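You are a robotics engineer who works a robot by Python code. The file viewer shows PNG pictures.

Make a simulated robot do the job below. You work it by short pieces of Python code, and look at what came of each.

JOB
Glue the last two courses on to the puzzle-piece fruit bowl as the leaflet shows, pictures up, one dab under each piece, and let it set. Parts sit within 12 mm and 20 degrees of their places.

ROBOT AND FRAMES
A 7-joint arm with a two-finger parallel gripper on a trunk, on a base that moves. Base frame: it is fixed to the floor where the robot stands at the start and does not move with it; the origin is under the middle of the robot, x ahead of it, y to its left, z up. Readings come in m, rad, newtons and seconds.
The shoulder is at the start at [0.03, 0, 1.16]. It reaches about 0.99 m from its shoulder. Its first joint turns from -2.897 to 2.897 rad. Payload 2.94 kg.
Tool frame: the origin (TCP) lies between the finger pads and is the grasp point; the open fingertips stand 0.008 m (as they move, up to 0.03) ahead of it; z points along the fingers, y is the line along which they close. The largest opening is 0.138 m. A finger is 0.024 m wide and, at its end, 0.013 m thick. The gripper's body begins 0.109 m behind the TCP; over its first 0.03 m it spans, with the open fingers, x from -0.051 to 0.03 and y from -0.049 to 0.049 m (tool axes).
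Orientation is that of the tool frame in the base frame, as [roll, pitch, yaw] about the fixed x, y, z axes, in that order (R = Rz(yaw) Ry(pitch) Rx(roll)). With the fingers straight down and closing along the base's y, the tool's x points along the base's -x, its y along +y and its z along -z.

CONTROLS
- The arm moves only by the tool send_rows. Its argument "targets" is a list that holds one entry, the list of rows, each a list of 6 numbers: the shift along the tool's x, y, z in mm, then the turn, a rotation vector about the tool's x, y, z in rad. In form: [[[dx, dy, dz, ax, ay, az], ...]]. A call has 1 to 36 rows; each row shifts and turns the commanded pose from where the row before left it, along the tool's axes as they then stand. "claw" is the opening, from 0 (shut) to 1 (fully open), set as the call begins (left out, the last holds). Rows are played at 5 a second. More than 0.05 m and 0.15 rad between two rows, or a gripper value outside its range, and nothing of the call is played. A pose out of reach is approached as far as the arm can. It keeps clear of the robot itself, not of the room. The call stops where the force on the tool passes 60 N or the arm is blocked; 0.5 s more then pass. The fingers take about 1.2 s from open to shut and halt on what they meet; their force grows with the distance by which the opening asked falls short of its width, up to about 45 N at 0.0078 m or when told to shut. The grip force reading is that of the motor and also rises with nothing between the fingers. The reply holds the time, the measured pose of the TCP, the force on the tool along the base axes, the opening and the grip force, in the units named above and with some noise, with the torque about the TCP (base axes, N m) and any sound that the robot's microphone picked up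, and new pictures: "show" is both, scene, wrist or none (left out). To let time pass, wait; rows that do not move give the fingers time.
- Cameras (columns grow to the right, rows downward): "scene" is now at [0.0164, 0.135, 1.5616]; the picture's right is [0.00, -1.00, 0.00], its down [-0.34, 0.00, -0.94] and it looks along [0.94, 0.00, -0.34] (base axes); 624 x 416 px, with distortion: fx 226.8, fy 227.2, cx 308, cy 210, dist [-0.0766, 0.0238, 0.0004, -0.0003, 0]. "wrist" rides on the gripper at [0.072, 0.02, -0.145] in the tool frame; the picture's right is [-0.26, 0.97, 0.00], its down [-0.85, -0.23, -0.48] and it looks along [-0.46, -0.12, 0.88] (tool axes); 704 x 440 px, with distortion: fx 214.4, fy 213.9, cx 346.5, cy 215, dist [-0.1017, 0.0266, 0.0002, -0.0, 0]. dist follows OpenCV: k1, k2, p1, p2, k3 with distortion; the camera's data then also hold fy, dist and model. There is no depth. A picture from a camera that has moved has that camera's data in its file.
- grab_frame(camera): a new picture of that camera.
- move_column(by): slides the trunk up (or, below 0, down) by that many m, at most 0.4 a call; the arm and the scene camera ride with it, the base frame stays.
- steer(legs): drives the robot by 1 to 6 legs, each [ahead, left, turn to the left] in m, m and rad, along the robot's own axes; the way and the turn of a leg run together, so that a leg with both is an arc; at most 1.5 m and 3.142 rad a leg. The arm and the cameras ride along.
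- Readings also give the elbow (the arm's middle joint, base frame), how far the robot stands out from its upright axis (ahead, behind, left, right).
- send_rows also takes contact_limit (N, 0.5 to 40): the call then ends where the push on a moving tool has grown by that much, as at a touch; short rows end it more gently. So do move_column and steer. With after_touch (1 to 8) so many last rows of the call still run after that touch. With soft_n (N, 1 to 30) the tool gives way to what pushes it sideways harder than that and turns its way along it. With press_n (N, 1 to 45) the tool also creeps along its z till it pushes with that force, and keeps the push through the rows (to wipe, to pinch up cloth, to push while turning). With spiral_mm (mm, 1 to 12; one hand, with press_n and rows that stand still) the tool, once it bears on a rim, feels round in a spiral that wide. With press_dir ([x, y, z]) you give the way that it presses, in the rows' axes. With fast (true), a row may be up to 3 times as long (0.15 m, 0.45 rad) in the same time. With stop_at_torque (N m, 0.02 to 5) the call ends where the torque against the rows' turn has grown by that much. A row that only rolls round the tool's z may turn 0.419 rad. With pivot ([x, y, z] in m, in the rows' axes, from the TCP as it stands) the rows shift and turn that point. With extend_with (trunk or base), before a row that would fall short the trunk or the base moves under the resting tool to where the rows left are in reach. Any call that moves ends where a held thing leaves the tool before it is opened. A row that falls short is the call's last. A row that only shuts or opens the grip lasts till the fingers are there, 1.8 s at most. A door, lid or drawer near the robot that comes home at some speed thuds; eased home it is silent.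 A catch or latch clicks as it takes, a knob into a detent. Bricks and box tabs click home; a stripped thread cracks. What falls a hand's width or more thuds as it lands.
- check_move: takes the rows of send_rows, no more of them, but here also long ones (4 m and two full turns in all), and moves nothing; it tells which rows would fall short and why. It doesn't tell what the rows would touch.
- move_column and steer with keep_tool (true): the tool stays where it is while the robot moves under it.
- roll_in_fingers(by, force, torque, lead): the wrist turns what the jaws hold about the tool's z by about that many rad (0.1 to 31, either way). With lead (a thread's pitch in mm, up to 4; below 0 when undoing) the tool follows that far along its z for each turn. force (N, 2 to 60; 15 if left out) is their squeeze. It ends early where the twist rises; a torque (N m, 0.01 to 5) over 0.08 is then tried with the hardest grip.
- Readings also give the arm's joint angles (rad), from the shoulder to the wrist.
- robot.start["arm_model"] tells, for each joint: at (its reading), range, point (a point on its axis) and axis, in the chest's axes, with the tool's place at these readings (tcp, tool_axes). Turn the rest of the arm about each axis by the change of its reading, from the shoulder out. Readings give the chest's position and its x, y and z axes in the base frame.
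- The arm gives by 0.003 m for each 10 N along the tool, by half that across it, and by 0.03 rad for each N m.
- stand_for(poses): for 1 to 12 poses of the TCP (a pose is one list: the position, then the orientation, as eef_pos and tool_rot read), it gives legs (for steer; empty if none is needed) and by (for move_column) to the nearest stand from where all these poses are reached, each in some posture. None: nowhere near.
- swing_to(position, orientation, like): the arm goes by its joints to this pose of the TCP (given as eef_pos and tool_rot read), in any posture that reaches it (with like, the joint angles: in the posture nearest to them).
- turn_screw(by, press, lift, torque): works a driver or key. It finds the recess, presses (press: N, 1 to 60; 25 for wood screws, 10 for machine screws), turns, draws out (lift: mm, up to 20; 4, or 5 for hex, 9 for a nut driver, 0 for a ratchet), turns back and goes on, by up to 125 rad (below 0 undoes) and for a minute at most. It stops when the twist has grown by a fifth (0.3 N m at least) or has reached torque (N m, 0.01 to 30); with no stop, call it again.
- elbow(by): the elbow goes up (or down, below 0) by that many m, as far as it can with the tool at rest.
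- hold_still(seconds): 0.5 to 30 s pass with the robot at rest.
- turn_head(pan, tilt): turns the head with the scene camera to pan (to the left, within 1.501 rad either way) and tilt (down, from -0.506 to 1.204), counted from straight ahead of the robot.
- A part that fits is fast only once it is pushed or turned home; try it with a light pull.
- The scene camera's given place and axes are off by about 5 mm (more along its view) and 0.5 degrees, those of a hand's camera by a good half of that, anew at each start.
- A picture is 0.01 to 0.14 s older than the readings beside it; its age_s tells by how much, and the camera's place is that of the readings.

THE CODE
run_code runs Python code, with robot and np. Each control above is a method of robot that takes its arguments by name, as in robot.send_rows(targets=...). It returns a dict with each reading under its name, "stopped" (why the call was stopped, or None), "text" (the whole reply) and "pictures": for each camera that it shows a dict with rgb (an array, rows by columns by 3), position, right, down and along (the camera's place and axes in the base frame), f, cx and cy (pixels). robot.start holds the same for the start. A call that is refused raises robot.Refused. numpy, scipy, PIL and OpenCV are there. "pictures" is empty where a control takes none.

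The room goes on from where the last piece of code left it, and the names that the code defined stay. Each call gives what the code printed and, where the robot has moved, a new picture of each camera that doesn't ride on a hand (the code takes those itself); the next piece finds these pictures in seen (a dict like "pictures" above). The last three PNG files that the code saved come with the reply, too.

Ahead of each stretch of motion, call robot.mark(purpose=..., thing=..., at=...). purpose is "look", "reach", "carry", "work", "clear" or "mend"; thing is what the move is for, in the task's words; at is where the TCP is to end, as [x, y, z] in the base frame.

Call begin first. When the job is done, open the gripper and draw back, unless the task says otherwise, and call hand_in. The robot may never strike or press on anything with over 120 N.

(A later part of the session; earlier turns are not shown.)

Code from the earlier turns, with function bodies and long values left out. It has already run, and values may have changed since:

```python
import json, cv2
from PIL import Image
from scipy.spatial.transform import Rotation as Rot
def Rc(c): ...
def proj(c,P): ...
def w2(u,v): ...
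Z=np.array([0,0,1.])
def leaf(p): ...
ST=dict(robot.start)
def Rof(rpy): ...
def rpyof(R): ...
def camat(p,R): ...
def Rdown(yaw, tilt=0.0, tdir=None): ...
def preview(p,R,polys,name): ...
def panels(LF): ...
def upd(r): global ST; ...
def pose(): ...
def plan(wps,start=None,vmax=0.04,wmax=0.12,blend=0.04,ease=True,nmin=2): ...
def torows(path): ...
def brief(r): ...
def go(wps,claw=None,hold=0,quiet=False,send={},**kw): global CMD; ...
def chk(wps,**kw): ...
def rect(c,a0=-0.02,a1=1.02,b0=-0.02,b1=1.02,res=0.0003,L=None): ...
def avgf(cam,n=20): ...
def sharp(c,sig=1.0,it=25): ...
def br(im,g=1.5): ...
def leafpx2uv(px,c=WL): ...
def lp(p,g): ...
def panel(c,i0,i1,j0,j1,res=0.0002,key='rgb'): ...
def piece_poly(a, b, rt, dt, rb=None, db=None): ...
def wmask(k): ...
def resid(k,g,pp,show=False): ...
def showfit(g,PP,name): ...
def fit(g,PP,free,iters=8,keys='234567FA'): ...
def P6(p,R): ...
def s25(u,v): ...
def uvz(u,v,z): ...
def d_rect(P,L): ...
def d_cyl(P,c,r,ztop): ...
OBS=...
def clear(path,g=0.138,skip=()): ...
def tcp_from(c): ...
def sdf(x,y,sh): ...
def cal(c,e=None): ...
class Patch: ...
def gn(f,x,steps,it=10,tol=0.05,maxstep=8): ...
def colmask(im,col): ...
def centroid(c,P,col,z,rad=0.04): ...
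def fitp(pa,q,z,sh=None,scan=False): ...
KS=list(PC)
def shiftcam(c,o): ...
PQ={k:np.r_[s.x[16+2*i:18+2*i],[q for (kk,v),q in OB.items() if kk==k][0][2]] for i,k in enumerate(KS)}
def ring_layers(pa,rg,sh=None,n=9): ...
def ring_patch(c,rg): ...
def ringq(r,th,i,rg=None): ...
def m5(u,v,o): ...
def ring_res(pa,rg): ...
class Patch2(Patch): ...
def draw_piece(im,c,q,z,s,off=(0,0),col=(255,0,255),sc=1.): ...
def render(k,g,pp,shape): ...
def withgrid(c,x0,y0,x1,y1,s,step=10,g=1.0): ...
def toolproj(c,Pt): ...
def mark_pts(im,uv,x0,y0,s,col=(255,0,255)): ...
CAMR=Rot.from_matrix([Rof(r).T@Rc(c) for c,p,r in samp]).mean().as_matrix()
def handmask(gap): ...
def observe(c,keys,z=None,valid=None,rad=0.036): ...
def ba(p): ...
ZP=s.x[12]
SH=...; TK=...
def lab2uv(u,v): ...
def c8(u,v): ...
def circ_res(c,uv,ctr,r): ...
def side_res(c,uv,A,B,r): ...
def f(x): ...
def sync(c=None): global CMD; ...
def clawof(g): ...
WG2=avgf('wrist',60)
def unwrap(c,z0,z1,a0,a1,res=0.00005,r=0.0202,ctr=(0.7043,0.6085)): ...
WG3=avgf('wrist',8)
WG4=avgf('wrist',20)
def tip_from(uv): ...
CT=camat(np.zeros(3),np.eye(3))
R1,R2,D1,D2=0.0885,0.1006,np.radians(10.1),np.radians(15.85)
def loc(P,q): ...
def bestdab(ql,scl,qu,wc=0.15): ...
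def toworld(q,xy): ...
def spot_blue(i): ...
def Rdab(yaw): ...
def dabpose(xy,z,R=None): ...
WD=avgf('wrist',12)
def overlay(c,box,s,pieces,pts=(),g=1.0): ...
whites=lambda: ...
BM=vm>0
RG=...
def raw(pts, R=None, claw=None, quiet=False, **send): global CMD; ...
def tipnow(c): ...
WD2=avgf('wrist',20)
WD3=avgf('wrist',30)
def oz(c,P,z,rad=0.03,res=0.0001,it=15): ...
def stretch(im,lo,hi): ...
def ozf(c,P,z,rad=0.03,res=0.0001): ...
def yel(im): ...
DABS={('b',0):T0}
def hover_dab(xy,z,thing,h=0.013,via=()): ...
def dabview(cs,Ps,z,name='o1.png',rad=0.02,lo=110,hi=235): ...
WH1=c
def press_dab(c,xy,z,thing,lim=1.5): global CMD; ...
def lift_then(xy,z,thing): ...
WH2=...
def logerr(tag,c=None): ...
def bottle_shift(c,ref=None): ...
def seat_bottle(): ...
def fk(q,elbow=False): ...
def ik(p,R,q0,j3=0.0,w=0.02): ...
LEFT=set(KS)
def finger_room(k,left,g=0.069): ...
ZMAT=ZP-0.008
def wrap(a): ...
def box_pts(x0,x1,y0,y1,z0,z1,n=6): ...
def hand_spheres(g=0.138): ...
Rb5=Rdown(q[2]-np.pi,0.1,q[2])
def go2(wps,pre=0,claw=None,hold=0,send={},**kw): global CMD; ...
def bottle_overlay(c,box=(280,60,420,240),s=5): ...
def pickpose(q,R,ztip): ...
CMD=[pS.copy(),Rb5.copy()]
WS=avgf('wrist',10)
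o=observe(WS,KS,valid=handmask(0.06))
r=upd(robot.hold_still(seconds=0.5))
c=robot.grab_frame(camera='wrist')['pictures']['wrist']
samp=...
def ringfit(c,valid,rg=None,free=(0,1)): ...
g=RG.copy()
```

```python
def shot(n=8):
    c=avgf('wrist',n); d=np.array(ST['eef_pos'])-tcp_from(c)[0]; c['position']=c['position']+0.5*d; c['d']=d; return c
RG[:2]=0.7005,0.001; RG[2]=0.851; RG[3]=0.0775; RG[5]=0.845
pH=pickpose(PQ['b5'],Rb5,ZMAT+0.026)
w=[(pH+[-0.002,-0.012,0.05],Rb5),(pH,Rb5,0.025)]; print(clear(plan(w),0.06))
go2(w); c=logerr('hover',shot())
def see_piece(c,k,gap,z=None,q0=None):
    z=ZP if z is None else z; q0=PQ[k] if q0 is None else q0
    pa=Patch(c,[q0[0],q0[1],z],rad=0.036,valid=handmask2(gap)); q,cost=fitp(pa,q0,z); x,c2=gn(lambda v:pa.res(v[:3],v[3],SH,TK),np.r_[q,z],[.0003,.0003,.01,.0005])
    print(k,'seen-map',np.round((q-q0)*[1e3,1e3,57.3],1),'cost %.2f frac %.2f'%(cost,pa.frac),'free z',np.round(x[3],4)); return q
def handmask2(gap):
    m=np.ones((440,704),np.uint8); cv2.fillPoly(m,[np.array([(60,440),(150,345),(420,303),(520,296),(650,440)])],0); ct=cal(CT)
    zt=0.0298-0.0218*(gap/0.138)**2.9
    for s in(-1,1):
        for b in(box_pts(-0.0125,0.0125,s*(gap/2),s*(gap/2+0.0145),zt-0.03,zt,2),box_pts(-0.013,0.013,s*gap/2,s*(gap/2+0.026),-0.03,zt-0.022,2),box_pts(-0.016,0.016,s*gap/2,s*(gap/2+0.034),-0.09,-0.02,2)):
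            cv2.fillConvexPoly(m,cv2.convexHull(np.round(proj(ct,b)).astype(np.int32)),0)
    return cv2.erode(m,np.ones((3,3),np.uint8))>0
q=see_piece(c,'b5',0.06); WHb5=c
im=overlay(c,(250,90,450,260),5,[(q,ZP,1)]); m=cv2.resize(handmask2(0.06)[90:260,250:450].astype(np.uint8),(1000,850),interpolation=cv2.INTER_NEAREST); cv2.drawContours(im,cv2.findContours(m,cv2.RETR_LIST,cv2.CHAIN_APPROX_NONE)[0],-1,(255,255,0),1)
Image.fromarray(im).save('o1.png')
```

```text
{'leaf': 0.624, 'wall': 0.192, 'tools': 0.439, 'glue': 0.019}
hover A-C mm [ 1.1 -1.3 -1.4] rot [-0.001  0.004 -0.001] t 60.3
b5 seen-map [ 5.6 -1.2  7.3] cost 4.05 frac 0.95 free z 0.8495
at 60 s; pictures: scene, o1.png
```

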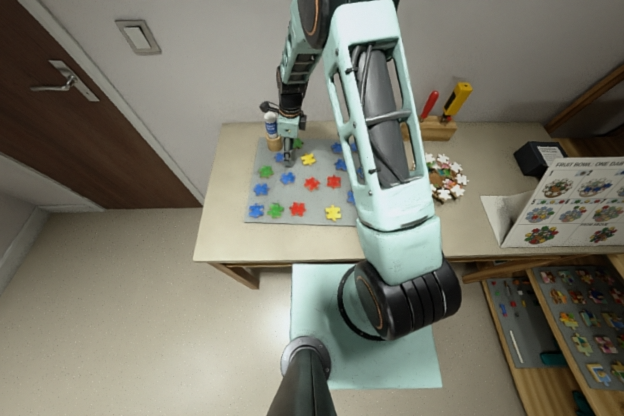

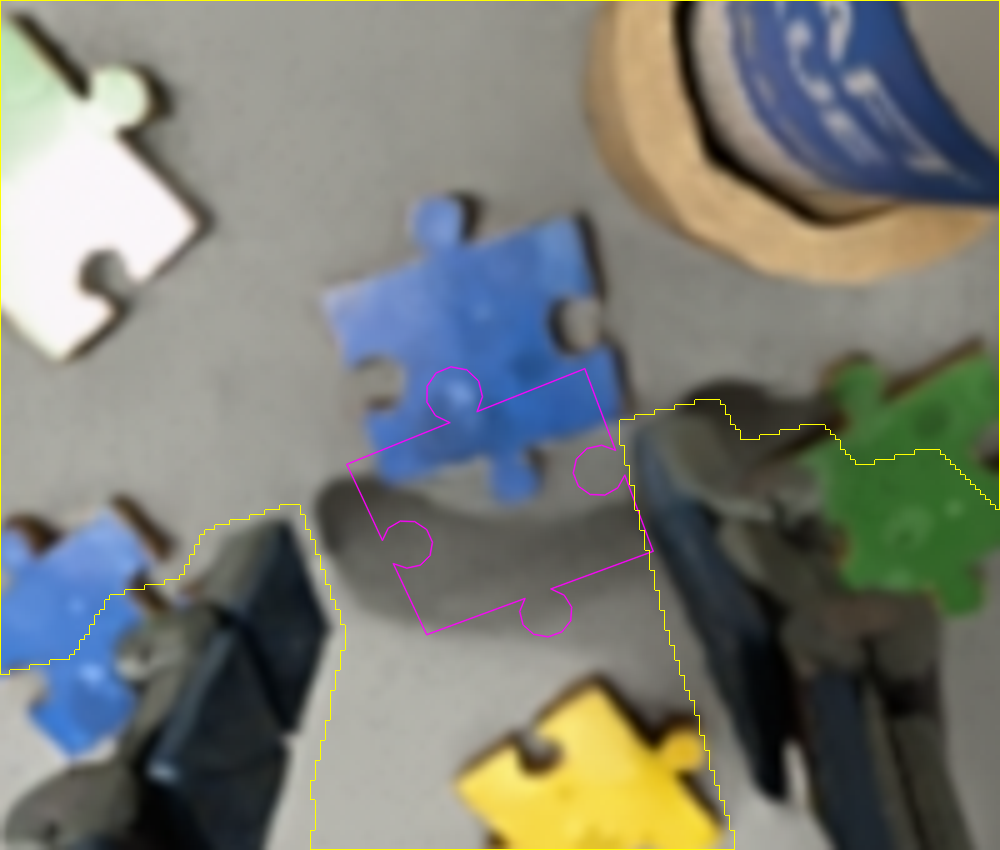

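```python
print(ZP,ZMAT,PQ['b5'],q,tcp_from(c)[0],ST['eef_pos'],CMD[0],c['age_s'],c['d'])
im=overlay(c,(150,0,560,330),3,[(PQ[k],ZP,1) for k in KS]); Image.fromarray(im).save('o1.png')
```

```text
0.8167185183281818 0.8087185183281818 [0.6508 0.5376 1.7512] [0.6565 0.5364 1.8791] [0.6524 0.5336 0.8607] [0.6527, 0.5342, 0.8607] [0.6513 0.5349 0.8621] 0.1 [0.0005 0.0011 0.0001]
at 60 s; pictures: o1.png
```

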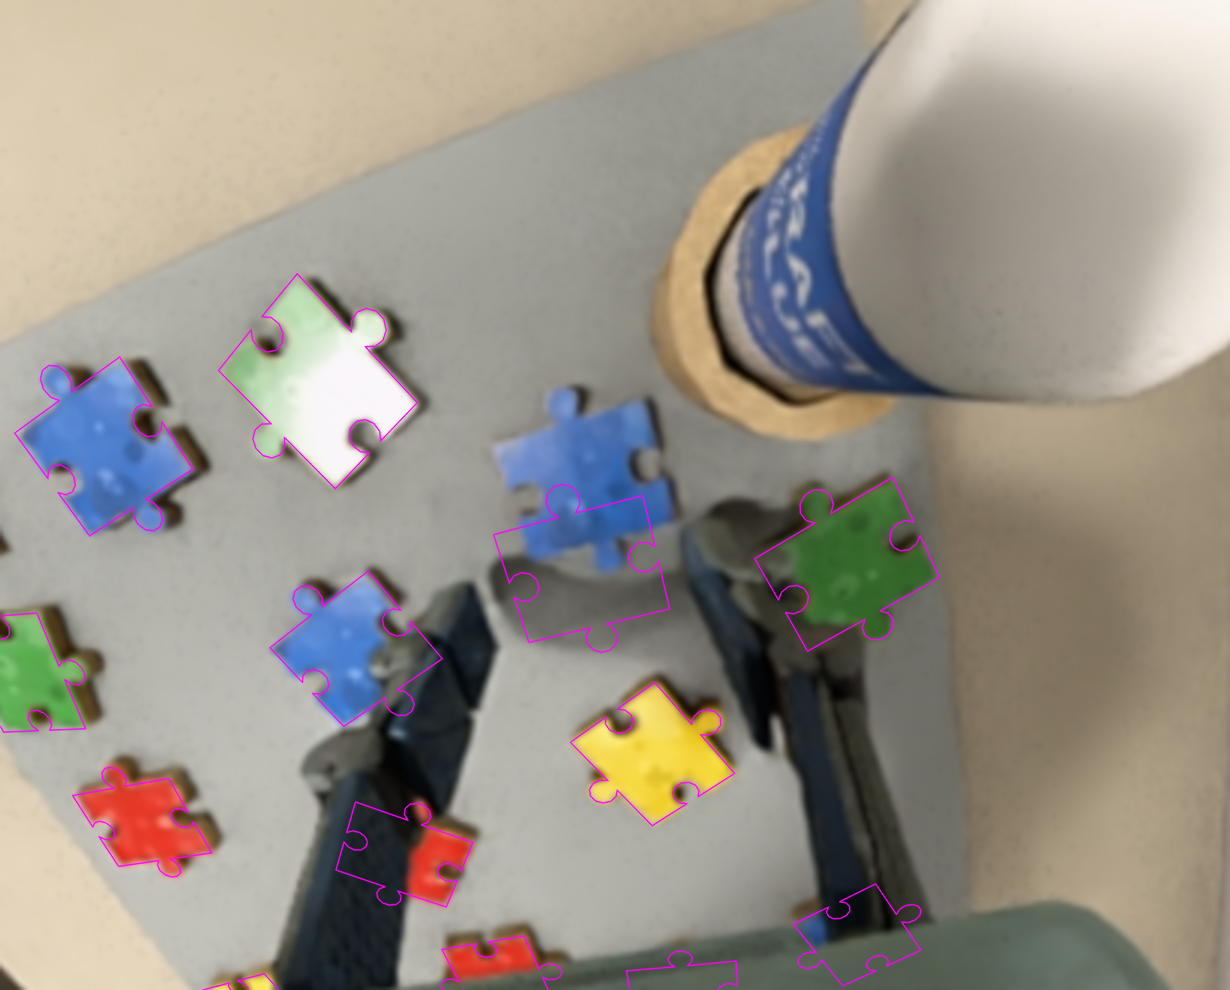

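```python
print(ST['text'])
P=centroid(c,[0.646,0.565],'b',ZP,0.034); q=see_piece(c,'b5',0.06,q0=np.array([P[0],P[1],PQ['b5'][2]+0.05])); print(q,np.degrees(q[2]))
PQ['b5']=q.copy(); print(finger_room('b5',LEFT))
o=observe(c,['b2','g2','b3','y3'],valid=handmask2(0.06)); print({k:np.round((v[0]-PQ[k])*[1e3,1e3,57.3],1) for k,v in o.items()})
for nm,ps,td,g in(('rad',q[2]-np.pi/2,q[2]-np.pi/2,0.069),('rad180',q[2]+np.pi/2,q[2]-np.pi/2,0.069),('tan',q[2]-np.pi,q[2],0.058)):
    for tl in(0,0.1,0.15,0.2):
        R=Rdown(ps,tl,td); p=pickpose(q,R,ZMAT+0.003); print(nm,tl,clear([(p+Z*dz,R) for dz in(0,0.03,0.06,0.1)],g)['glue'])
Image.fromarray(overlay(c,(250,90,450,260),5,[(q,ZP,1)])).save('o1.png')
```

```text
time_s: 60.3
eef_pos: [0.6527, 0.5342, 0.8607]
tool_rot: [-3.139, -0.102, 1.752]
ft_force: [0.9, 0.4, -0.1]
moment: [-0.03, 0.02, 0.04]
finger_gap: 0.0599
grip_force: 0.0
joint angles: [-0.326, 0.82, 0.016, 1.635, 0.134, 0.651, 1.881]
elbow: [0.4545, 0.363, 1.3791]
joints allow a turn about the tool's z of: [1.745, -5.76]
trunk travel left (down, up): [-0.381, 0.073]
robot x, y, heading: [0.1905, 0.1994, 0.259]
stands out: [0.588, 0.283, 0.283, 0.283]
chest position: [0.1873, 0.1992, 1.1586]
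chest axes: [[0.9663, 0.2572, -0.0002], [-0.2572, 0.9663, 0.0], [0.0002, 0.0, 1.0]]
head pan, tilt: [0.0, 1.098]
b5 seen-map [ 1.3  0.8 -2. ] cost 2.64 frac 0.99 free z 0.8167
[0.6555 0.5655 1.7659] 101.1795073782658
('y3', np.float64(20.7))
{'b2': array([ 1.4, -0.5, -0.4]), 'g2': array([-0.9, -0.1,  0.5]), 'y3': array([0.8, 0.4, 0. ])}
rad 0 -0.001
rad 0.1 -0.001
rad 0.15 0.005
rad 0.2 0.012
rad180 0 0.005
rad180 0.1 0.014
rad180 0.15 0.014
rad180 0.2 0.014
tan 0 -0.001
tan 0.1 -0.001
tan 0.15 -0.001
tan 0.2 -0.001
at 60 s; pictures: o1.png
```

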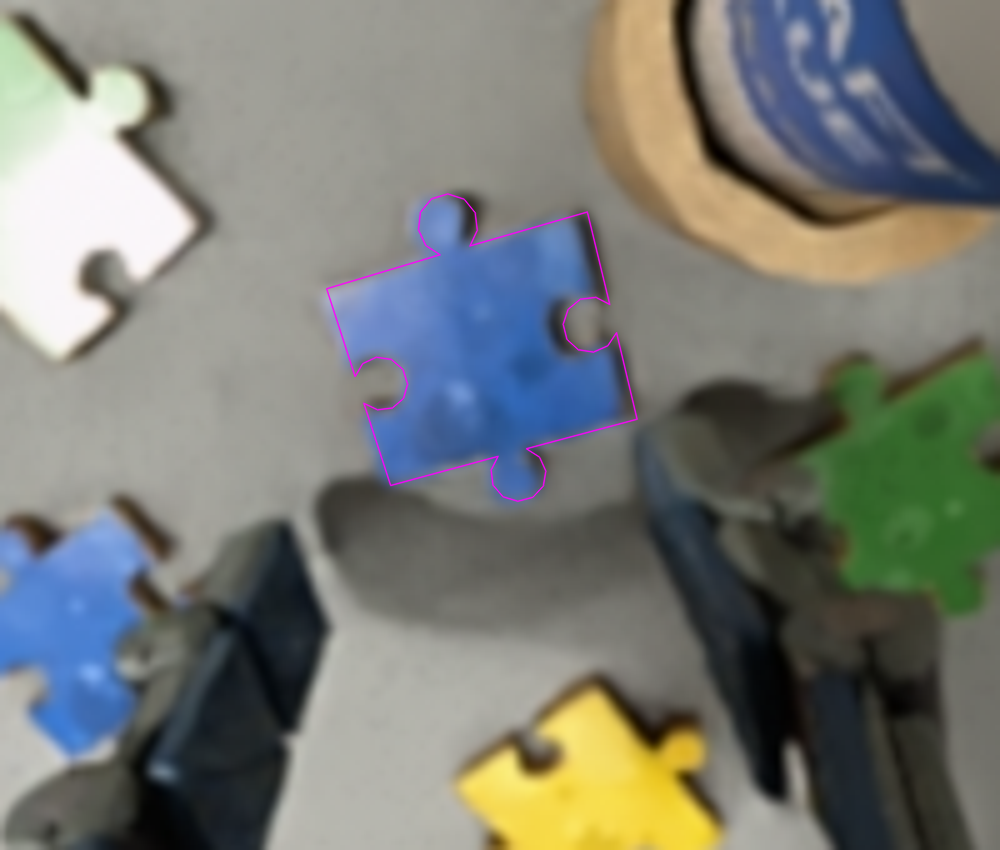

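```python
def chroma(pa,wl=0.25):
    im=np.log(pa.img+8); L=im.mean(-1,keepdims=True); pa.img=((im-L)+wl*L)*200; pa.side=((lambda v:(v-v.mean()+wl*v.mean())*200)(np.log(np.array([90,65,35.])+8))); return pa
def pres(s,q,z,sh,t,e=None,show=False):
    B=np.stack(s.layers(q,z,sh,t,e),-1); A=B[s.m]; y=s.img[s.m]
    co=np.linalg.solve(A.T@A+np.diag([0,0.5,0])+1e-6*np.eye(3),A.T@y+np.outer([0,0.5,0],getattr(s,'side',[90,65,35])))
    if show: return B@co
    r=(A@co-y).ravel()/20; return np.sign(r)*np.sqrt(2*(np.sqrt(1+r*r)-1))
Patch.res=pres
def see_piece(c,k,gap,z=None,q0=None,recenter=True):
    z=ZP if z is None else z; q0=PQ[k].copy() if q0 is None else np.array(q0); qi=q0.copy(); vm=handmask2(gap)
    pa=chroma(Patch(c,[q0[0],q0[1],z],rad=0.035,valid=vm)); q,cost=fitp(pa,qi,z)
    top=pa.layers(q,z,SH,TK)[0]; raw_=c['f32'][np.clip(np.arange(pa.y0,pa.y0+pa.h),0,439)][:,np.clip(np.arange(pa.x0,pa.x0+pa.w),0,703)]
    fill=colmask(raw_,k[0])[(top>0.9)&pa.m].mean()
    print(k,'seen-map',np.round((q-q0)*[1e3,1e3,57.3],1),'cost %.2f frac %.2f colour fill %.2f'%(cost,pa.frac,fill)); return q,fill
q,_=see_piece(c,'b5',0.06); PQ['b5']=q.copy()
ax=np.array([np.cos(q[2]),np.sin(q[2]),0])
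for off in(0.016,0.019,0.021):
    for tl in(0.05,0.1):
        R=Rdown(q[2]-np.pi,tl,q[2]); p=pickpose(q,R,ZMAT+0.002)-ax*off; S=hand_spheres(0.058); d=OBS['glue'](p+S[:,:3]@R.T)-S[:,3]; print(off,tl,round(d.min(),4),S[d.argmin(),:3],'cam',round(d[-67:-3].min(),4))
Image.fromarray(overlay(c,(250,90,450,260),5,[(q,ZP,1)])).save('o1.png')
```

```text
b5 seen-map [-0.8 -0.1  0.4] cost 1.27 frac 0.99 colour fill 1.00
0.016 0.05 0.0048 [ 0.016  0.056 -0.03 ] cam 0.0218
0.016 0.1 0.0062 [0.014 0.057 0.005] cam 0.0236
0.019 0.05 0.0078 [ 0.016  0.056 -0.03 ] cam 0.0209
0.019 0.1 0.0092 [0.014 0.057 0.005] cam 0.0236
0.021 0.05 0.0098 [ 0.016  0.056 -0.03 ] cam 0.0205
0.021 0.1 0.0112 [0.014 0.057 0.005] cam 0.0236
at 60 s; pictures: o1.png
```

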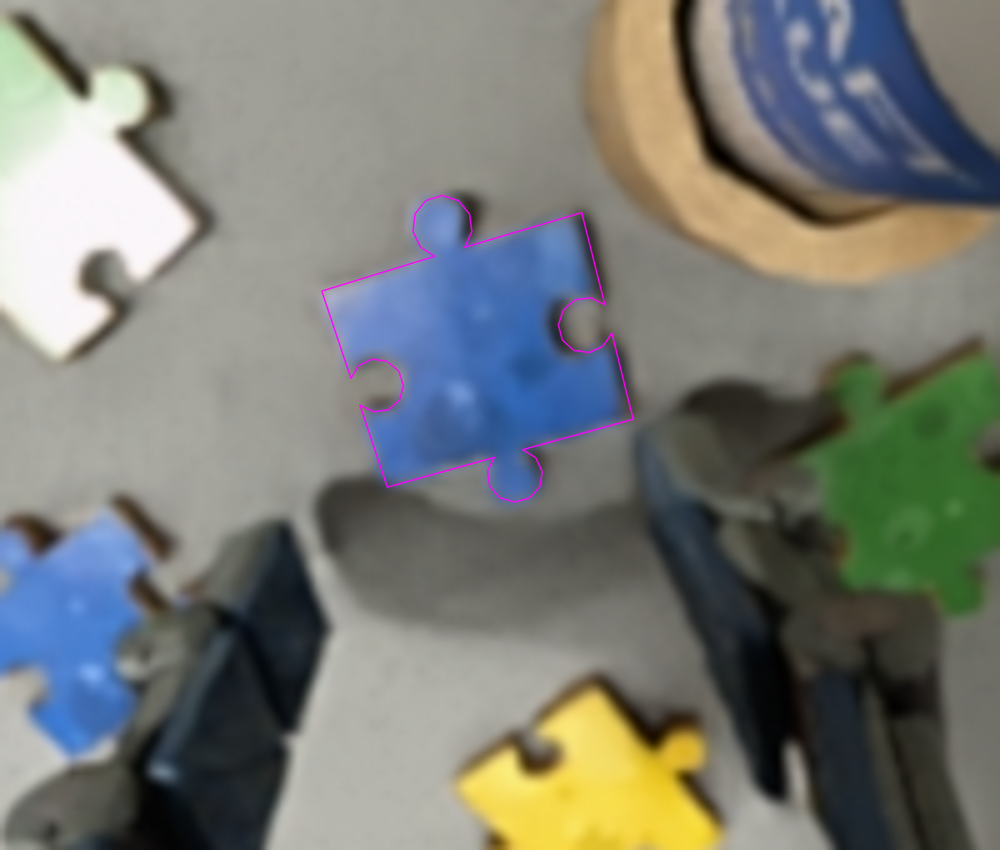

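```python
Rb5=Rdown(q[2]-np.pi,0.08,q[2]); pP=pickpose(q,Rb5,ZMAT+0.001)-ax*0.019
e=tcp_from(c)[0]-CMD[0]; p0=CMD[0].copy(); corr=-0.5*e*[1,1,0]
robot.mark(purpose='reach',thing='blue puzzle piece',at=[float(x) for x in pP])
p1=pP+corr+Z*0.004
pts=[p0+(p1-p0)*[a,a,b] for a,b in((0.3,0.1),(0.7,0.25),(1,0.45),(1,0.65),(1,0.85),(1,1))]+[p1-Z*0.0007*(k+1) for k in range(16)]
r=raw(pts,R=Rb5,contact_limit=2); c=shot(); A,RA=tcp_from(c)
low=min((A+RA@np.array([x,y,0.0275]))[2] for x in(-0.012,0.012) for y in(-0.037,0.037))
print('A',A,'A-pP',(A-pP)*1e3,'lowest tip',low,ZMAT); q2,_=see_piece(c,'b5',0.06)
Image.fromarray(overlay(c,(250,90,450,260),5,[(q2,ZP,1)])).save('o1.png')
```

```text
t 63.4 pos [0.6585, 0.5455, 0.837] rot [-3.141, -0.081, 1.769] F [0.1, -0.2, -1.0] gap 0.0599 grip 0.0 stopped stopped in row 13: the force on the tool changed by as much as was asked; the commanded pose now lies on the row's line, as far along as the tool got
   ["joints allow a turn about the tool's z of: [1.745, -5.76]", "stopped in row 13: the force on the tool changed by as much as was asked; the commanded pose now lies on the row's line, as far along as the tool got"]
A [0.6583 0.5449 0.8372] A-pP [-0.6162  0.2943  0.0354] lowest tip 0.8087003172995725 0.8087185183281818
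b5 seen-map [0.1 2.6 0.4] cost 3.05 frac 0.95 colour fill 1.00
at 63 s; pictures: scene, o1.png
```

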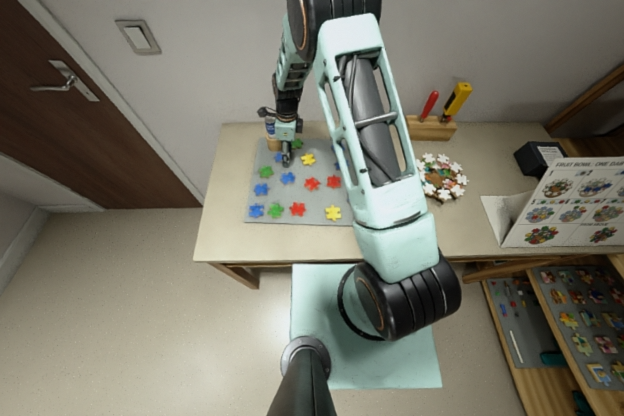

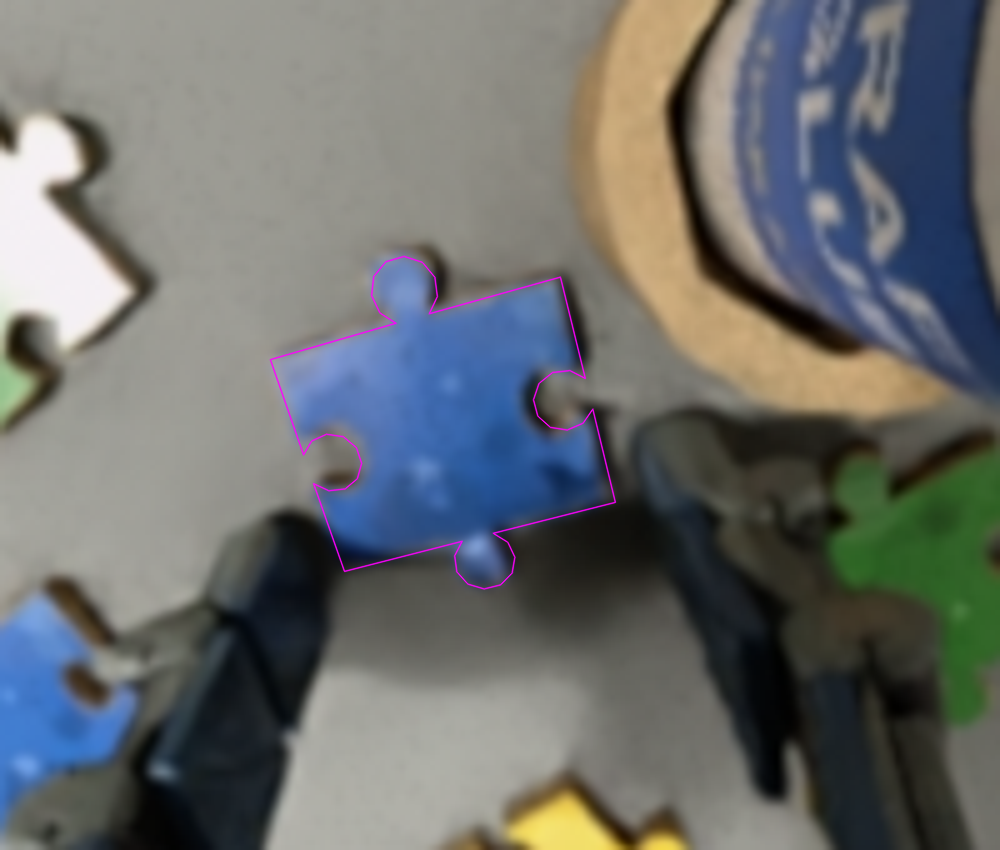

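```python
CMD=[A.copy(),Rb5.copy()]; p1=A+ax*0.002+Z*0.0018
r=raw([p1,p1,p1,p1],claw=clawof(0.043),quiet=True); c=logerr('closed',shot()); print('gap',r['finger_gap'],'grip',r['grip_force'],r['ft_force'])
def held(c,k,gap,q0,z):
    # pose of the held piece in the tool frame, taken while it still lies flat at height z
    q,fill=see_piece(c,k,gap,z=z,q0=q0); p,R=tcp_from(c); T=np.eye(4); T[:3,:3]=R.T@Rot.from_euler('z',q[2]).as_matrix(); T[:3,3]=R.T@(np.array([q[0],q[1],z])-p); return T,q
HT,q3=held(c,'b5',0.047,q2,ZP); print(HT); WC=c
Image.fromarray(overlay(c,(250,90,450,260),5,[(q3,ZP,1)])).save('o1.png')
```

```text
closed A-C mm [-0.5 -0.6 -0.3] rot [-0.001  0.002 -0.   ] t 64.5
gap 0.0474 grip 21.9 [-0.2, 0.6, 0.3]
b5 seen-map [-0.2 -0.2  0.1] cost 3.16 frac 0.90 colour fill 0.98
[[ 0.9968 -0.0099  0.0794  0.0198]
 [-0.0097 -0.9999 -0.0024  0.0017]
 [ 0.0794  0.0016 -0.9968  0.0236]
 [ 0.      0.      0.      1.    ]]
at 65 s; pictures: scene, o1.png
```

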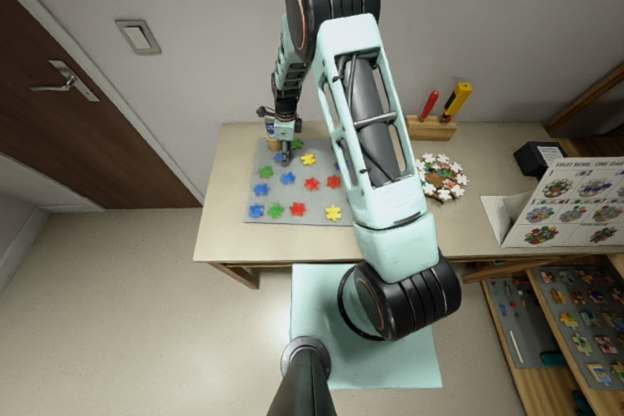

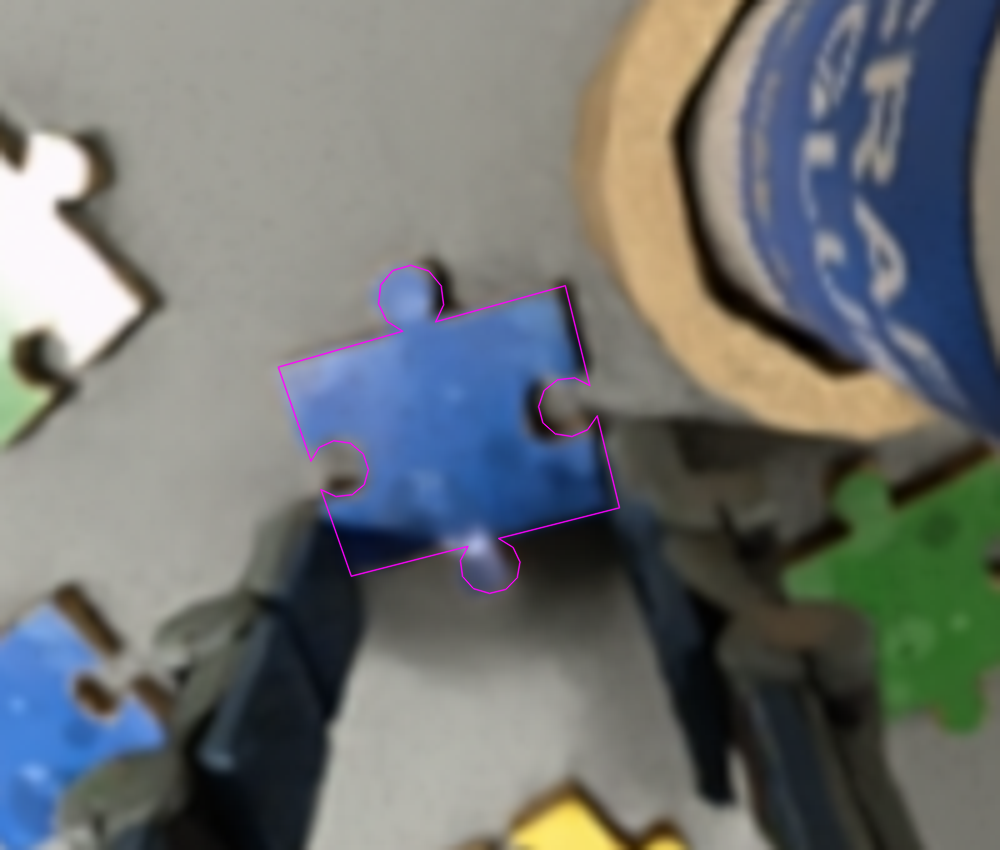

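```python
HT[1,3]=0.0005; LEFT.discard('b5')
def target(course,i): return ringq(R1,RG[4]+D1,i) if course=='b' else ringq(R2,RG[4]+D2,i)
def toolfor(qt,ztop,HT,psi_near):
    best=None
    for dy in(0,np.pi):
        Wp=np.eye(4); Wp[:3,:3]=Rot.from_euler('z',qt[2]+dy).as_matrix(); Wp[:3,3]=[qt[0],qt[1],ztop]; T=Wp@np.linalg.inv(HT)
        psi=np.arctan2(-T[1,0],-T[0,0]); d=abs(wrap(psi-psi_near))
        if best is None or d<best[0]: best=(d,T[:3,3].copy(),T[:3,:3].copy())
    return best[1],best[2]
def psi_of(R): return np.arctan2(-R[1,0],-R[0,0])
def Rmix(Ra,Rb,t,dpsi=None):
    d=wrap(psi_of(Rb)-psi_of(Ra)) if dpsi is None else dpsi
    A=Rot.from_euler('z',d*t).as_matrix()@Ra; B=Rot.from_euler('z',-d*(1-t)).as_matrix()@Rb
    return A@Rot.from_rotvec(Rot.from_matrix(A.T@B).as_rotvec()*t).as_matrix()
ZB=0.851+0.008
pT,RT=toolfor(target('b',0),ZB,HT,np.radians(-158)); p0,R0_=CMD
w=[(p0+Z*0.016-ax*0.004,R0_,0.015),(p0+Z*0.06-ax*0.05,R0_),(np.array([0.61,0.12,0.925]),Rmix(R0_,RT,0.85)),(pT+Z*0.035,RT),(pT+Z*0.013,RT,0.02)]
print(pT,clear(plan(w),0.048),clear([(pT,RT)],0.06),len(plan(w))); chk(w)
robot.mark(purpose='carry',thing='blue puzzle piece, step 2, first place',at=[float(x) for x in pT])
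r=go2(w); c=logerr('hover',shot()); print(r['finger_gap'],ST['joint angles'])
def heldworld(c,HT):
    p,R=tcp_from(c); P=p+R@HT[:3,3]; M=R@HT[:3,:3]; return np.array([P[0],P[1],np.arctan2(M[1,0],M[0,0])]),P[2]
qh,zh=heldworld(c,HT); q4,_=see_piece(c,'b5',0.047,z=zh,q0=qh); print('held-target',(q4[:2]-target('b',0)[:2])*1e3,zh)
Image.fromarray(overlay(c,(190,0,500,260),4,whites()+[(q4,zh,1)],[[*DABS['b',i][:2],0.851] for i in range(3)])).save('o1.png')
```

```text
[ 0.5978 -0.0387  0.881 ] {'leaf': 0.097, 'wall': 0.189, 'tools': 0.245, 'glue': 0.007} {'leaf': 0.091, 'wall': 0.366, 'tools': 0.248, 'glue': 0.564} 21
every row is in reach
hover A-C mm [-1.1 -1.7  1.2] rot [-0.002  0.003 -0.001] t 68.8
0.0474 [0.574, 0.606, -0.363, 1.998, 0.499, 0.585, 1.745]
b5 seen-map [0. 0. 0.] cost 6.10 frac 0.89 colour fill 0.83
held-target [-1.1184 -1.7165] 0.8731524540631438
at 69 s; pictures: scene, o1.png
```

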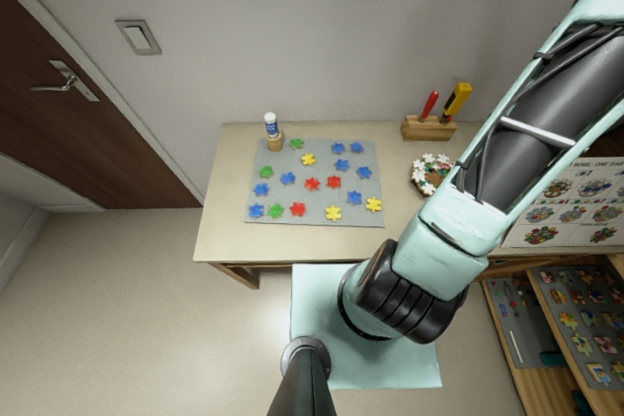

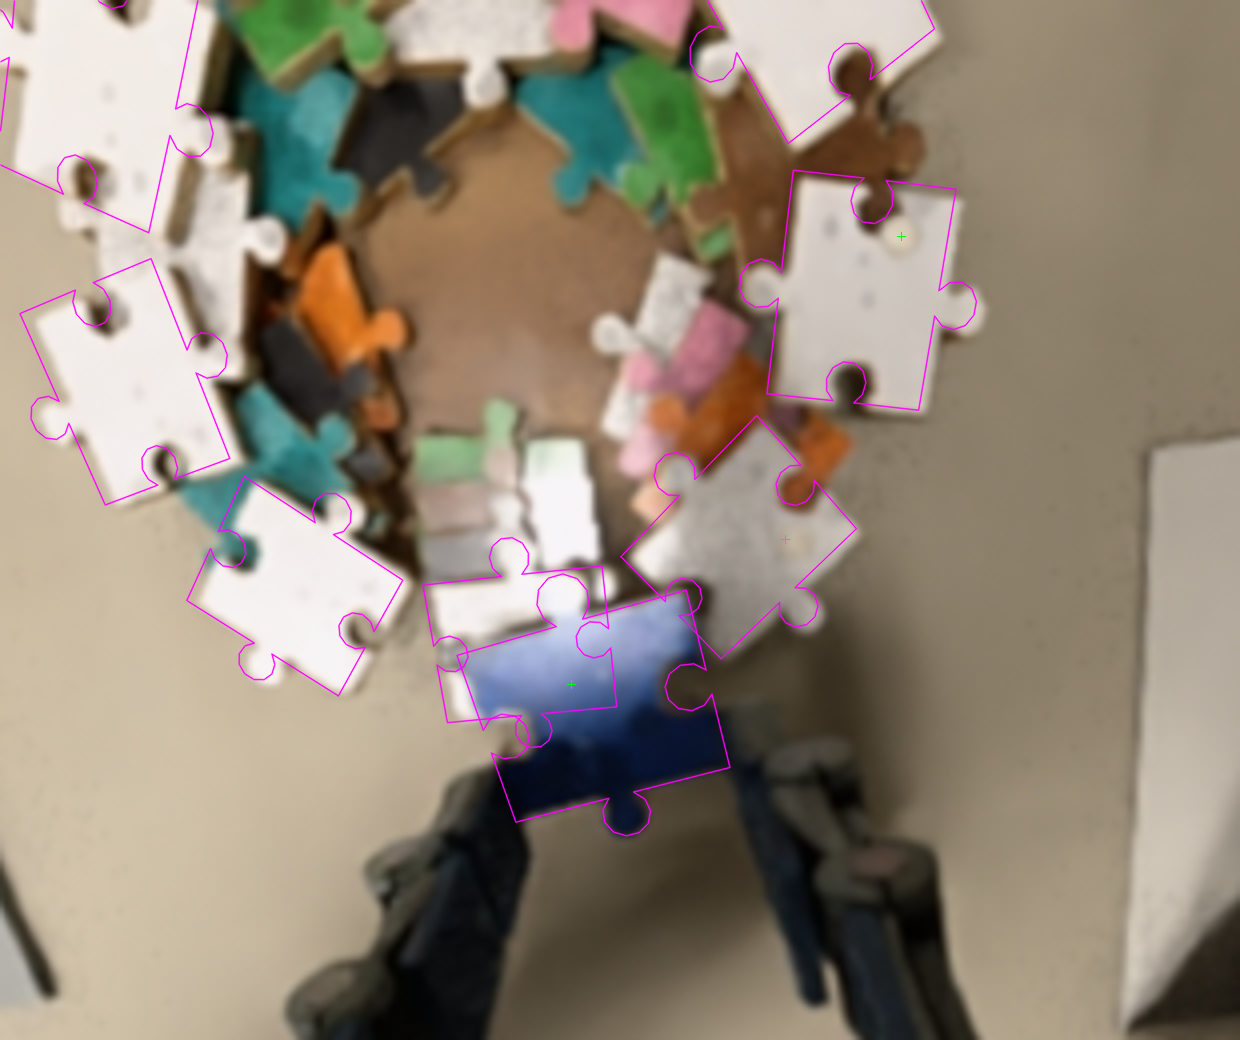

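```python
from scipy.ndimage import map_coordinates
def outline(sc=1.,step=0.0015):
    poly=piece_poly(*SH)*sc; poly=np.r_[poly,poly[:1]]; s=np.r_[0,np.cumsum(np.linalg.norm(np.diff(poly,axis=0),axis=1))]; t=np.arange(0,s[-1],step)
    P=np.c_[np.interp(t,s,poly[:,0]),np.interp(t,s,poly[:,1])]; e=2e-4
    g=np.c_[sdf(P[:,0]+e,P[:,1],SH*sc)-sdf(P[:,0]-e,P[:,1],SH*sc),sdf(P[:,0],P[:,1]+e,SH*sc)-sdf(P[:,0],P[:,1]-e,SH*sc)]; n=g/np.maximum(np.linalg.norm(g,axis=1,keepdims=True),1e-9)
    ok=(np.abs(sdf(P[:,0],P[:,1],SH*sc))<4e-4)&((n*np.roll(n,1,0)).sum(1)>0.8)&((n*np.roll(n,-1,0)).sum(1)>0.8); return P[ok],n[ok]
def occl(c,pieces,grow=3):
    m=np.ones((440,704),np.uint8); cc=cal(c)
    for q,z,sc in pieces:
        P=np.array([toworld(q,p) for p in piece_poly(*SH)*sc])
        for dz in(0,0.004,0.008):
            P3=np.c_[P,np.full(len(P),z-dz)]; qq=(P3-cc['position'])@Rc(cc)
            if (np.hypot(qq[:,0],qq[:,1])>2.4*qq[:,2]).any(): continue
            cv2.fillPoly(m,[np.round(proj(cc,P3)).astype(np.int32)],0)
    return cv2.erode(m,np.ones((2*grow+1,)*2,np.uint8))>0
def edgefit(c,pieces,valid,ctr=None,rot=True,rng=(0.004,0.0025,0.0015,0.001)):
    cc=cal(c); im=np.sqrt(c['f32']+4); P=[];N=[];Zs=[]
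    for q,z,sc in pieces:
        p,n=outline(sc); M=np.array([[np.cos(q[2]),np.sin(q[2])],[-np.sin(q[2]),np.cos(q[2])]]); P.append(p@M+q[:2]); N.append(n@M); Zs.append(np.full(len(p),z))
    P=np.concatenate(P);N=np.concatenate(N);Zs=np.concatenate(Zs); ctr=P.mean(0) if ctr is None else np.array(ctr[:2]); x=np.zeros(3); n_=0; rms=9
    for rg in rng:
        M=np.array([[np.cos(x[2]),np.sin(x[2])],[-np.sin(x[2]),np.cos(x[2])]]); Pp=(P-ctr)@M+ctr+x[:2]; Nn=N@M
        t=np.linspace(-0.006,0.006,49); Q=Pp[:,None,:]+t[None,:,None]*Nn[:,None,:]; Q3=np.concatenate([Q,np.broadcast_to(Zs[:,None,None],Q.shape[:2]+(1,))],-1).reshape(-1,3)
        uv=proj(cc,Q3).reshape(len(P),-1,2); qq=((Q3-cc['position'])@Rc(cc)).reshape(len(P),-1,3)[:,24]
        u=uv[:,24]; ok=(u[:,0]>4)&(u[:,0]<699)&(u[:,1]>4)&(u[:,1]<435)&(np.hypot(qq[:,0],qq[:,1])<2.0*qq[:,2]); ok[ok]=valid[u[ok,1].round().astype(int),u[ok,0].round().astype(int)]
        pr=np.stack([map_coordinates(c['f32'][...,k],[uv[...,1],uv[...,0]],order=1,mode='nearest') for k in range(3)],-1)
        g=np.linalg.norm(pr[:,4:]-pr[:,:-4],axis=-1); tt=t[2:-2]; sc_=g*np.exp(-0.5*(tt/rg)**2); j=sc_.argmax(1); ii=np.arange(len(P))
        for _ in range(6): j=np.where(g[ii,np.minimum(j+1,len(tt)-1)]>g[ii,j],np.minimum(j+1,len(tt)-1),np.where(g[ii,np.maximum(j-1,0)]>g[ii,j],np.maximum(j-1,0),j))
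        d=tt[j]; wgt=np.clip(g[ii,j]/25,0,1)*ok*(np.abs(d)<2*rg)*(g[ii,j]>6)
        face=(Nn*(cc['position'][:2]-Pp)).sum(1)/(cc['position'][2]-Zs); wgt=wgt*np.where(face>0.05,0.6,1)
        r_=Pp-ctr-x[:2]; J=np.c_[Nn,(Nn[:,1]*r_[:,0]-Nn[:,0]*r_[:,1])*rot]; dx=np.zeros(3)
        for _ in range(6):
            w2_=wgt/(1+((d-J@dx)/(0.4*rg))**2); dx=np.linalg.solve(J.T@(J*w2_[:,None])+np.diag([1e-2,1e-2,1e-6]),J.T@(d*w2_))
        x+=dx; n_=int((wgt>0.2).sum()); rms=np.sqrt(((d-J@dx)**2*wgt).sum()/max(wgt.sum(),1e-9))
    return x,n_,rms
PLACED={}
def ring_offset(c,gap,heldp=()):
    hm=handmask2(gap); cov=list(heldp)+[(v['q'],v['z'],1) for v in PLACED.values()]
    x,n,rms=edgefit(c,whites(),hm&occl(c,cov),ctr=RG); print('ring offset mm',(x[:2]*1e3).round(1),'deg',round(np.degrees(x[2]),2),'n',n,'rms',round(rms*1e3,2)); return x,n
x,n=ring_offset(c,0.047,[(qh,zh,1)])
xh=edgefit(c,[(qh,zh,1)],handmask2(0.047)); print('held',xh)
for nm,cc_ in(('WD',WD),('WH1',WH1),('WH2',WH2)): print(nm,edgefit(cc_,whites(),BM,ctr=RG))
print('b5 at grasp',edgefit(WC,[(q3,ZP,1)],handmask2(0.047)))
```

```text
ring offset mm [-0.7 -2.3] deg -0.14 n 519 rms 0.66
held (array([ 0.0004,  0.0002, -0.004 ]), 96, np.float64(0.0006021064444602906))
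WD (array([ 0.0007, -0.0009, -0.0039]), 563, np.float64(0.0007363983983957761))
WH1 (array([ 0.0014, -0.0012, -0.0022]), 724, np.float64(0.0006116007154280816))
WH2 (array([-0.    , -0.0016, -0.0024]), 590, np.float64(0.0006150995840277305))
b5 at grasp (array([-0.001 ,  0.0001, -0.0012]), 99, np.float64(0.0005743981385942375))
at 69 s; pictures: none, as the robot has not moved
```

```python
def set_down(c,HT,qt,ztop,off,dq=(0,0,0),lim=1.5):
    global CMD
    qh,zh=heldworld(c,HT); qh=qh+dq; A=tcp_from(c)[0]; e=A-CMD[0]
    d=np.r_[qt[:2]+off[:2]-qh[:2]+0.4*e[:2],0]; dyaw=wrap(2*(qt[2]+off[2]-qh[2]))/2
    p0=CMD[0].copy(); R=Rot.from_euler('z',dyaw).as_matrix()@CMD[1]; d=d+(CMD[1]-R)@HT[:3,3]*[1,1,0]
    h=zh-ztop-0.003+0.5*min(0,-e[2]); p1=p0+d-Z*h
    pts=[p0+d*a-Z*h*b for a,b in((0.6,0.35),(1,0.72),(1,1))]+[p1-Z*0.0006*(k+1) for k in range(18)]
    r=raw(pts,R=R,contact_limit=lim,quiet=True); c2=shot(); A=tcp_from(c2)[0]
    CMD=[np.array([p1[0],p1[1],A[2]]),R]; q2,z2=heldworld(c2,HT)
    print('down',(r['stopped'] or 'NO TOUCH')[:18],'corr',(d[:2]*1e3).round(1),round(np.degrees(dyaw),1),'top z %.4f'%z2,'F',r['ft_force'],'t',r['time_s']); return c2,bool(r['stopped'])
RG[:2]=0.7007,-0.0005; RG[4]-=0.0025
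x,n=ring_offset(c,0.047,[(qh,zh,1)])
robot.mark(purpose='carry',thing='blue puzzle piece, on to its dab',at=[float(v) for v in pT])
c2,ok=set_down(c,HT,target('b',0),ZB,x,xh[0])
q2,z2=heldworld(c2,HT); x2,n=ring_offset(c2,0.047,[(q2,z2,1)]); xh=edgefit(c2,[(q2,z2,1)],handmask2(0.047))[0]; print('piece-target',(q2[:2]+xh[:2]-x2[:2]-target('b',0)[:2])*1e3)
Image.fromarray(overlay(c2,(230,60,460,250),5,whites()+[(q2,z2,1)])).save('o1.png')
```

```text
ring offset mm [-0.9 -0.8] deg 0.0 n 518 rms 0.65
down stopped in row 8:  corr [-0.5 -1.3] 0.1 top z 0.8616 F [1.0, -0.8, 0.1] t 71.0
ring offset mm [-0.3 -0.3] deg -0.06 n 513 rms 0.45
piece-target [-0.5914 -0.2093]
at 71 s; pictures: scene, o1.png
```

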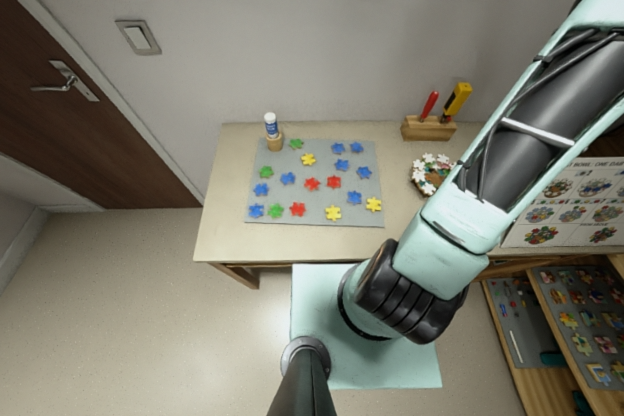

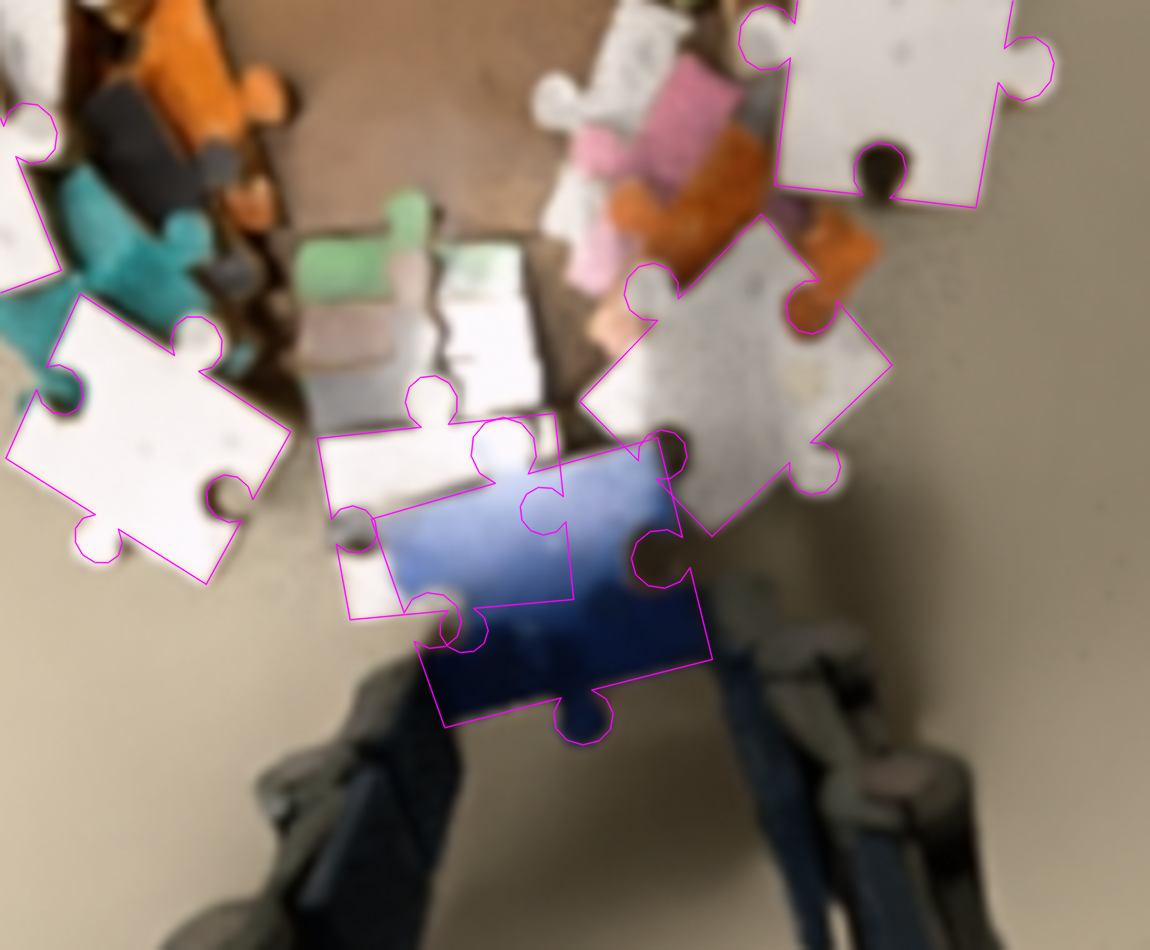

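```python
p0=CMD[0].copy(); R=CMD[1]
robot.mark(purpose='work',thing='blue puzzle piece, press on the glue',at=[float(v) for v in p0])
r=raw([p0-Z*0.0005*(k+1) for k in range(12)],contact_limit=2.0); c2=shot(); A=tcp_from(c2)[0]; CMD=[np.array([p0[0],p0[1],A[2]]),R]
q2,z2=heldworld(c2,HT); print('top z',z2); x2,n=ring_offset(c2,0.047,[(q2,z2,1)]); print(edgefit(c2,[(q2,z2,1)],handmask2(0.047)))
```

```text
t 72.2 pos [0.5974, -0.0402, 0.8834] rot [-3.142, -0.077, 0.363] F [0.8, 0.3, 1.7] gap 0.0474 grip 22.1 stopped stopped in row 3: the force on the tool changed by as much as was asked; the commanded pose now lies on the row's line, as far along as the tool got
   ["joints allow a turn about the tool's z of: [1.745, -6.109]", "stopped in row 3: the force on the tool changed by as much as was asked; the commanded pose now lies on the row's line, as far along as the tool got"]
top z 0.8614871535373888
ring offset mm [-0.3 -0.2] deg -0.05 n 513 rms 0.46
(array([ 0.0005,  0.0003, -0.0036]), 99, np.float64(0.000771469448340803))
at 72 s; pictures: scene
```

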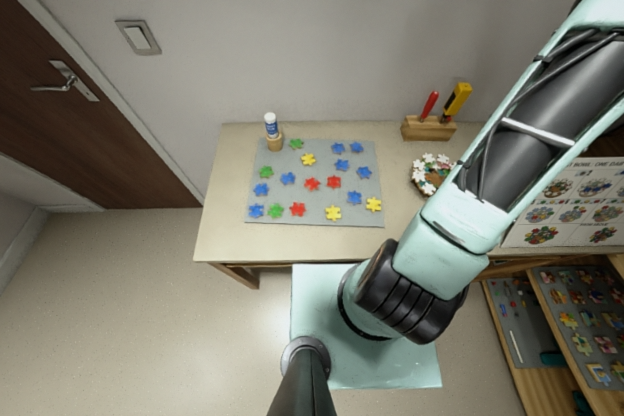

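```python
RG[2]=0.853; RG[3]=0.077; RG[:2]=0.7003,-0.0006; ZB=0.861; R1=0.0884
p0,R=CMD
robot.mark(purpose='clear',thing='blue puzzle piece',at=[float(v) for v in p0+Z*0.035])
r=go2([(p0+Z*0.012,R,0.012),(p0+Z*0.035,R)],pre=2,claw=clawof(0.069)); c=logerr('up',shot())
def check_placed(c,gap,key,zt=None,valid=None):
    course,i=key; qt=target(course,i); zt=(ZB if course=='b' else ZB+0.008) if zt is None else zt; hm=handmask2(gap) if valid is None else valid
    q0=PLACED[key]['q'] if key in PLACED else qt
    cov=[(v['q'],v['z'],1) for k,v in PLACED.items() if k!=key and v['z']>zt+0.004]
    x,n,rms=edgefit(c,[(q0,zt,1)],hm&occl(c,cov),ctr=q0); q=q0+x; d=np.array(loc(q[:2],qt))*1e3
    print(key,'radial %.1f tang %.1f mm, turn %.1f deg, n %d rms %.2f'%(d[0],d[1],np.degrees(wrap(2*(q[2]-qt[2]))/2),n,rms*1e3)); return q,n
q,n=check_placed(c,0.069,('b',0)); PLACED['b',0]=dict(q=q,z=ZB,k='b5',t=72.5); ring_offset(c,0.069)
placed=lambda:[(v['q'],v['z'],1) for v in PLACED.values()]
Image.fromarray(overlay(c,(230,40,460,230),5,whites()+placed())).save('o1.png')
```

```text
up A-C mm [-1.2 -0.4 -0.5] rot [-0.002  0.003 -0.004] t 74.1
('b', 0) radial 0.8 tang -0.1 mm, turn -0.3 deg, n 109 rms 0.61
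ring offset mm [-0.4 -0.3] deg 0.02 n 568 rms 0.48
at 74 s; pictures: scene, o1.png
```

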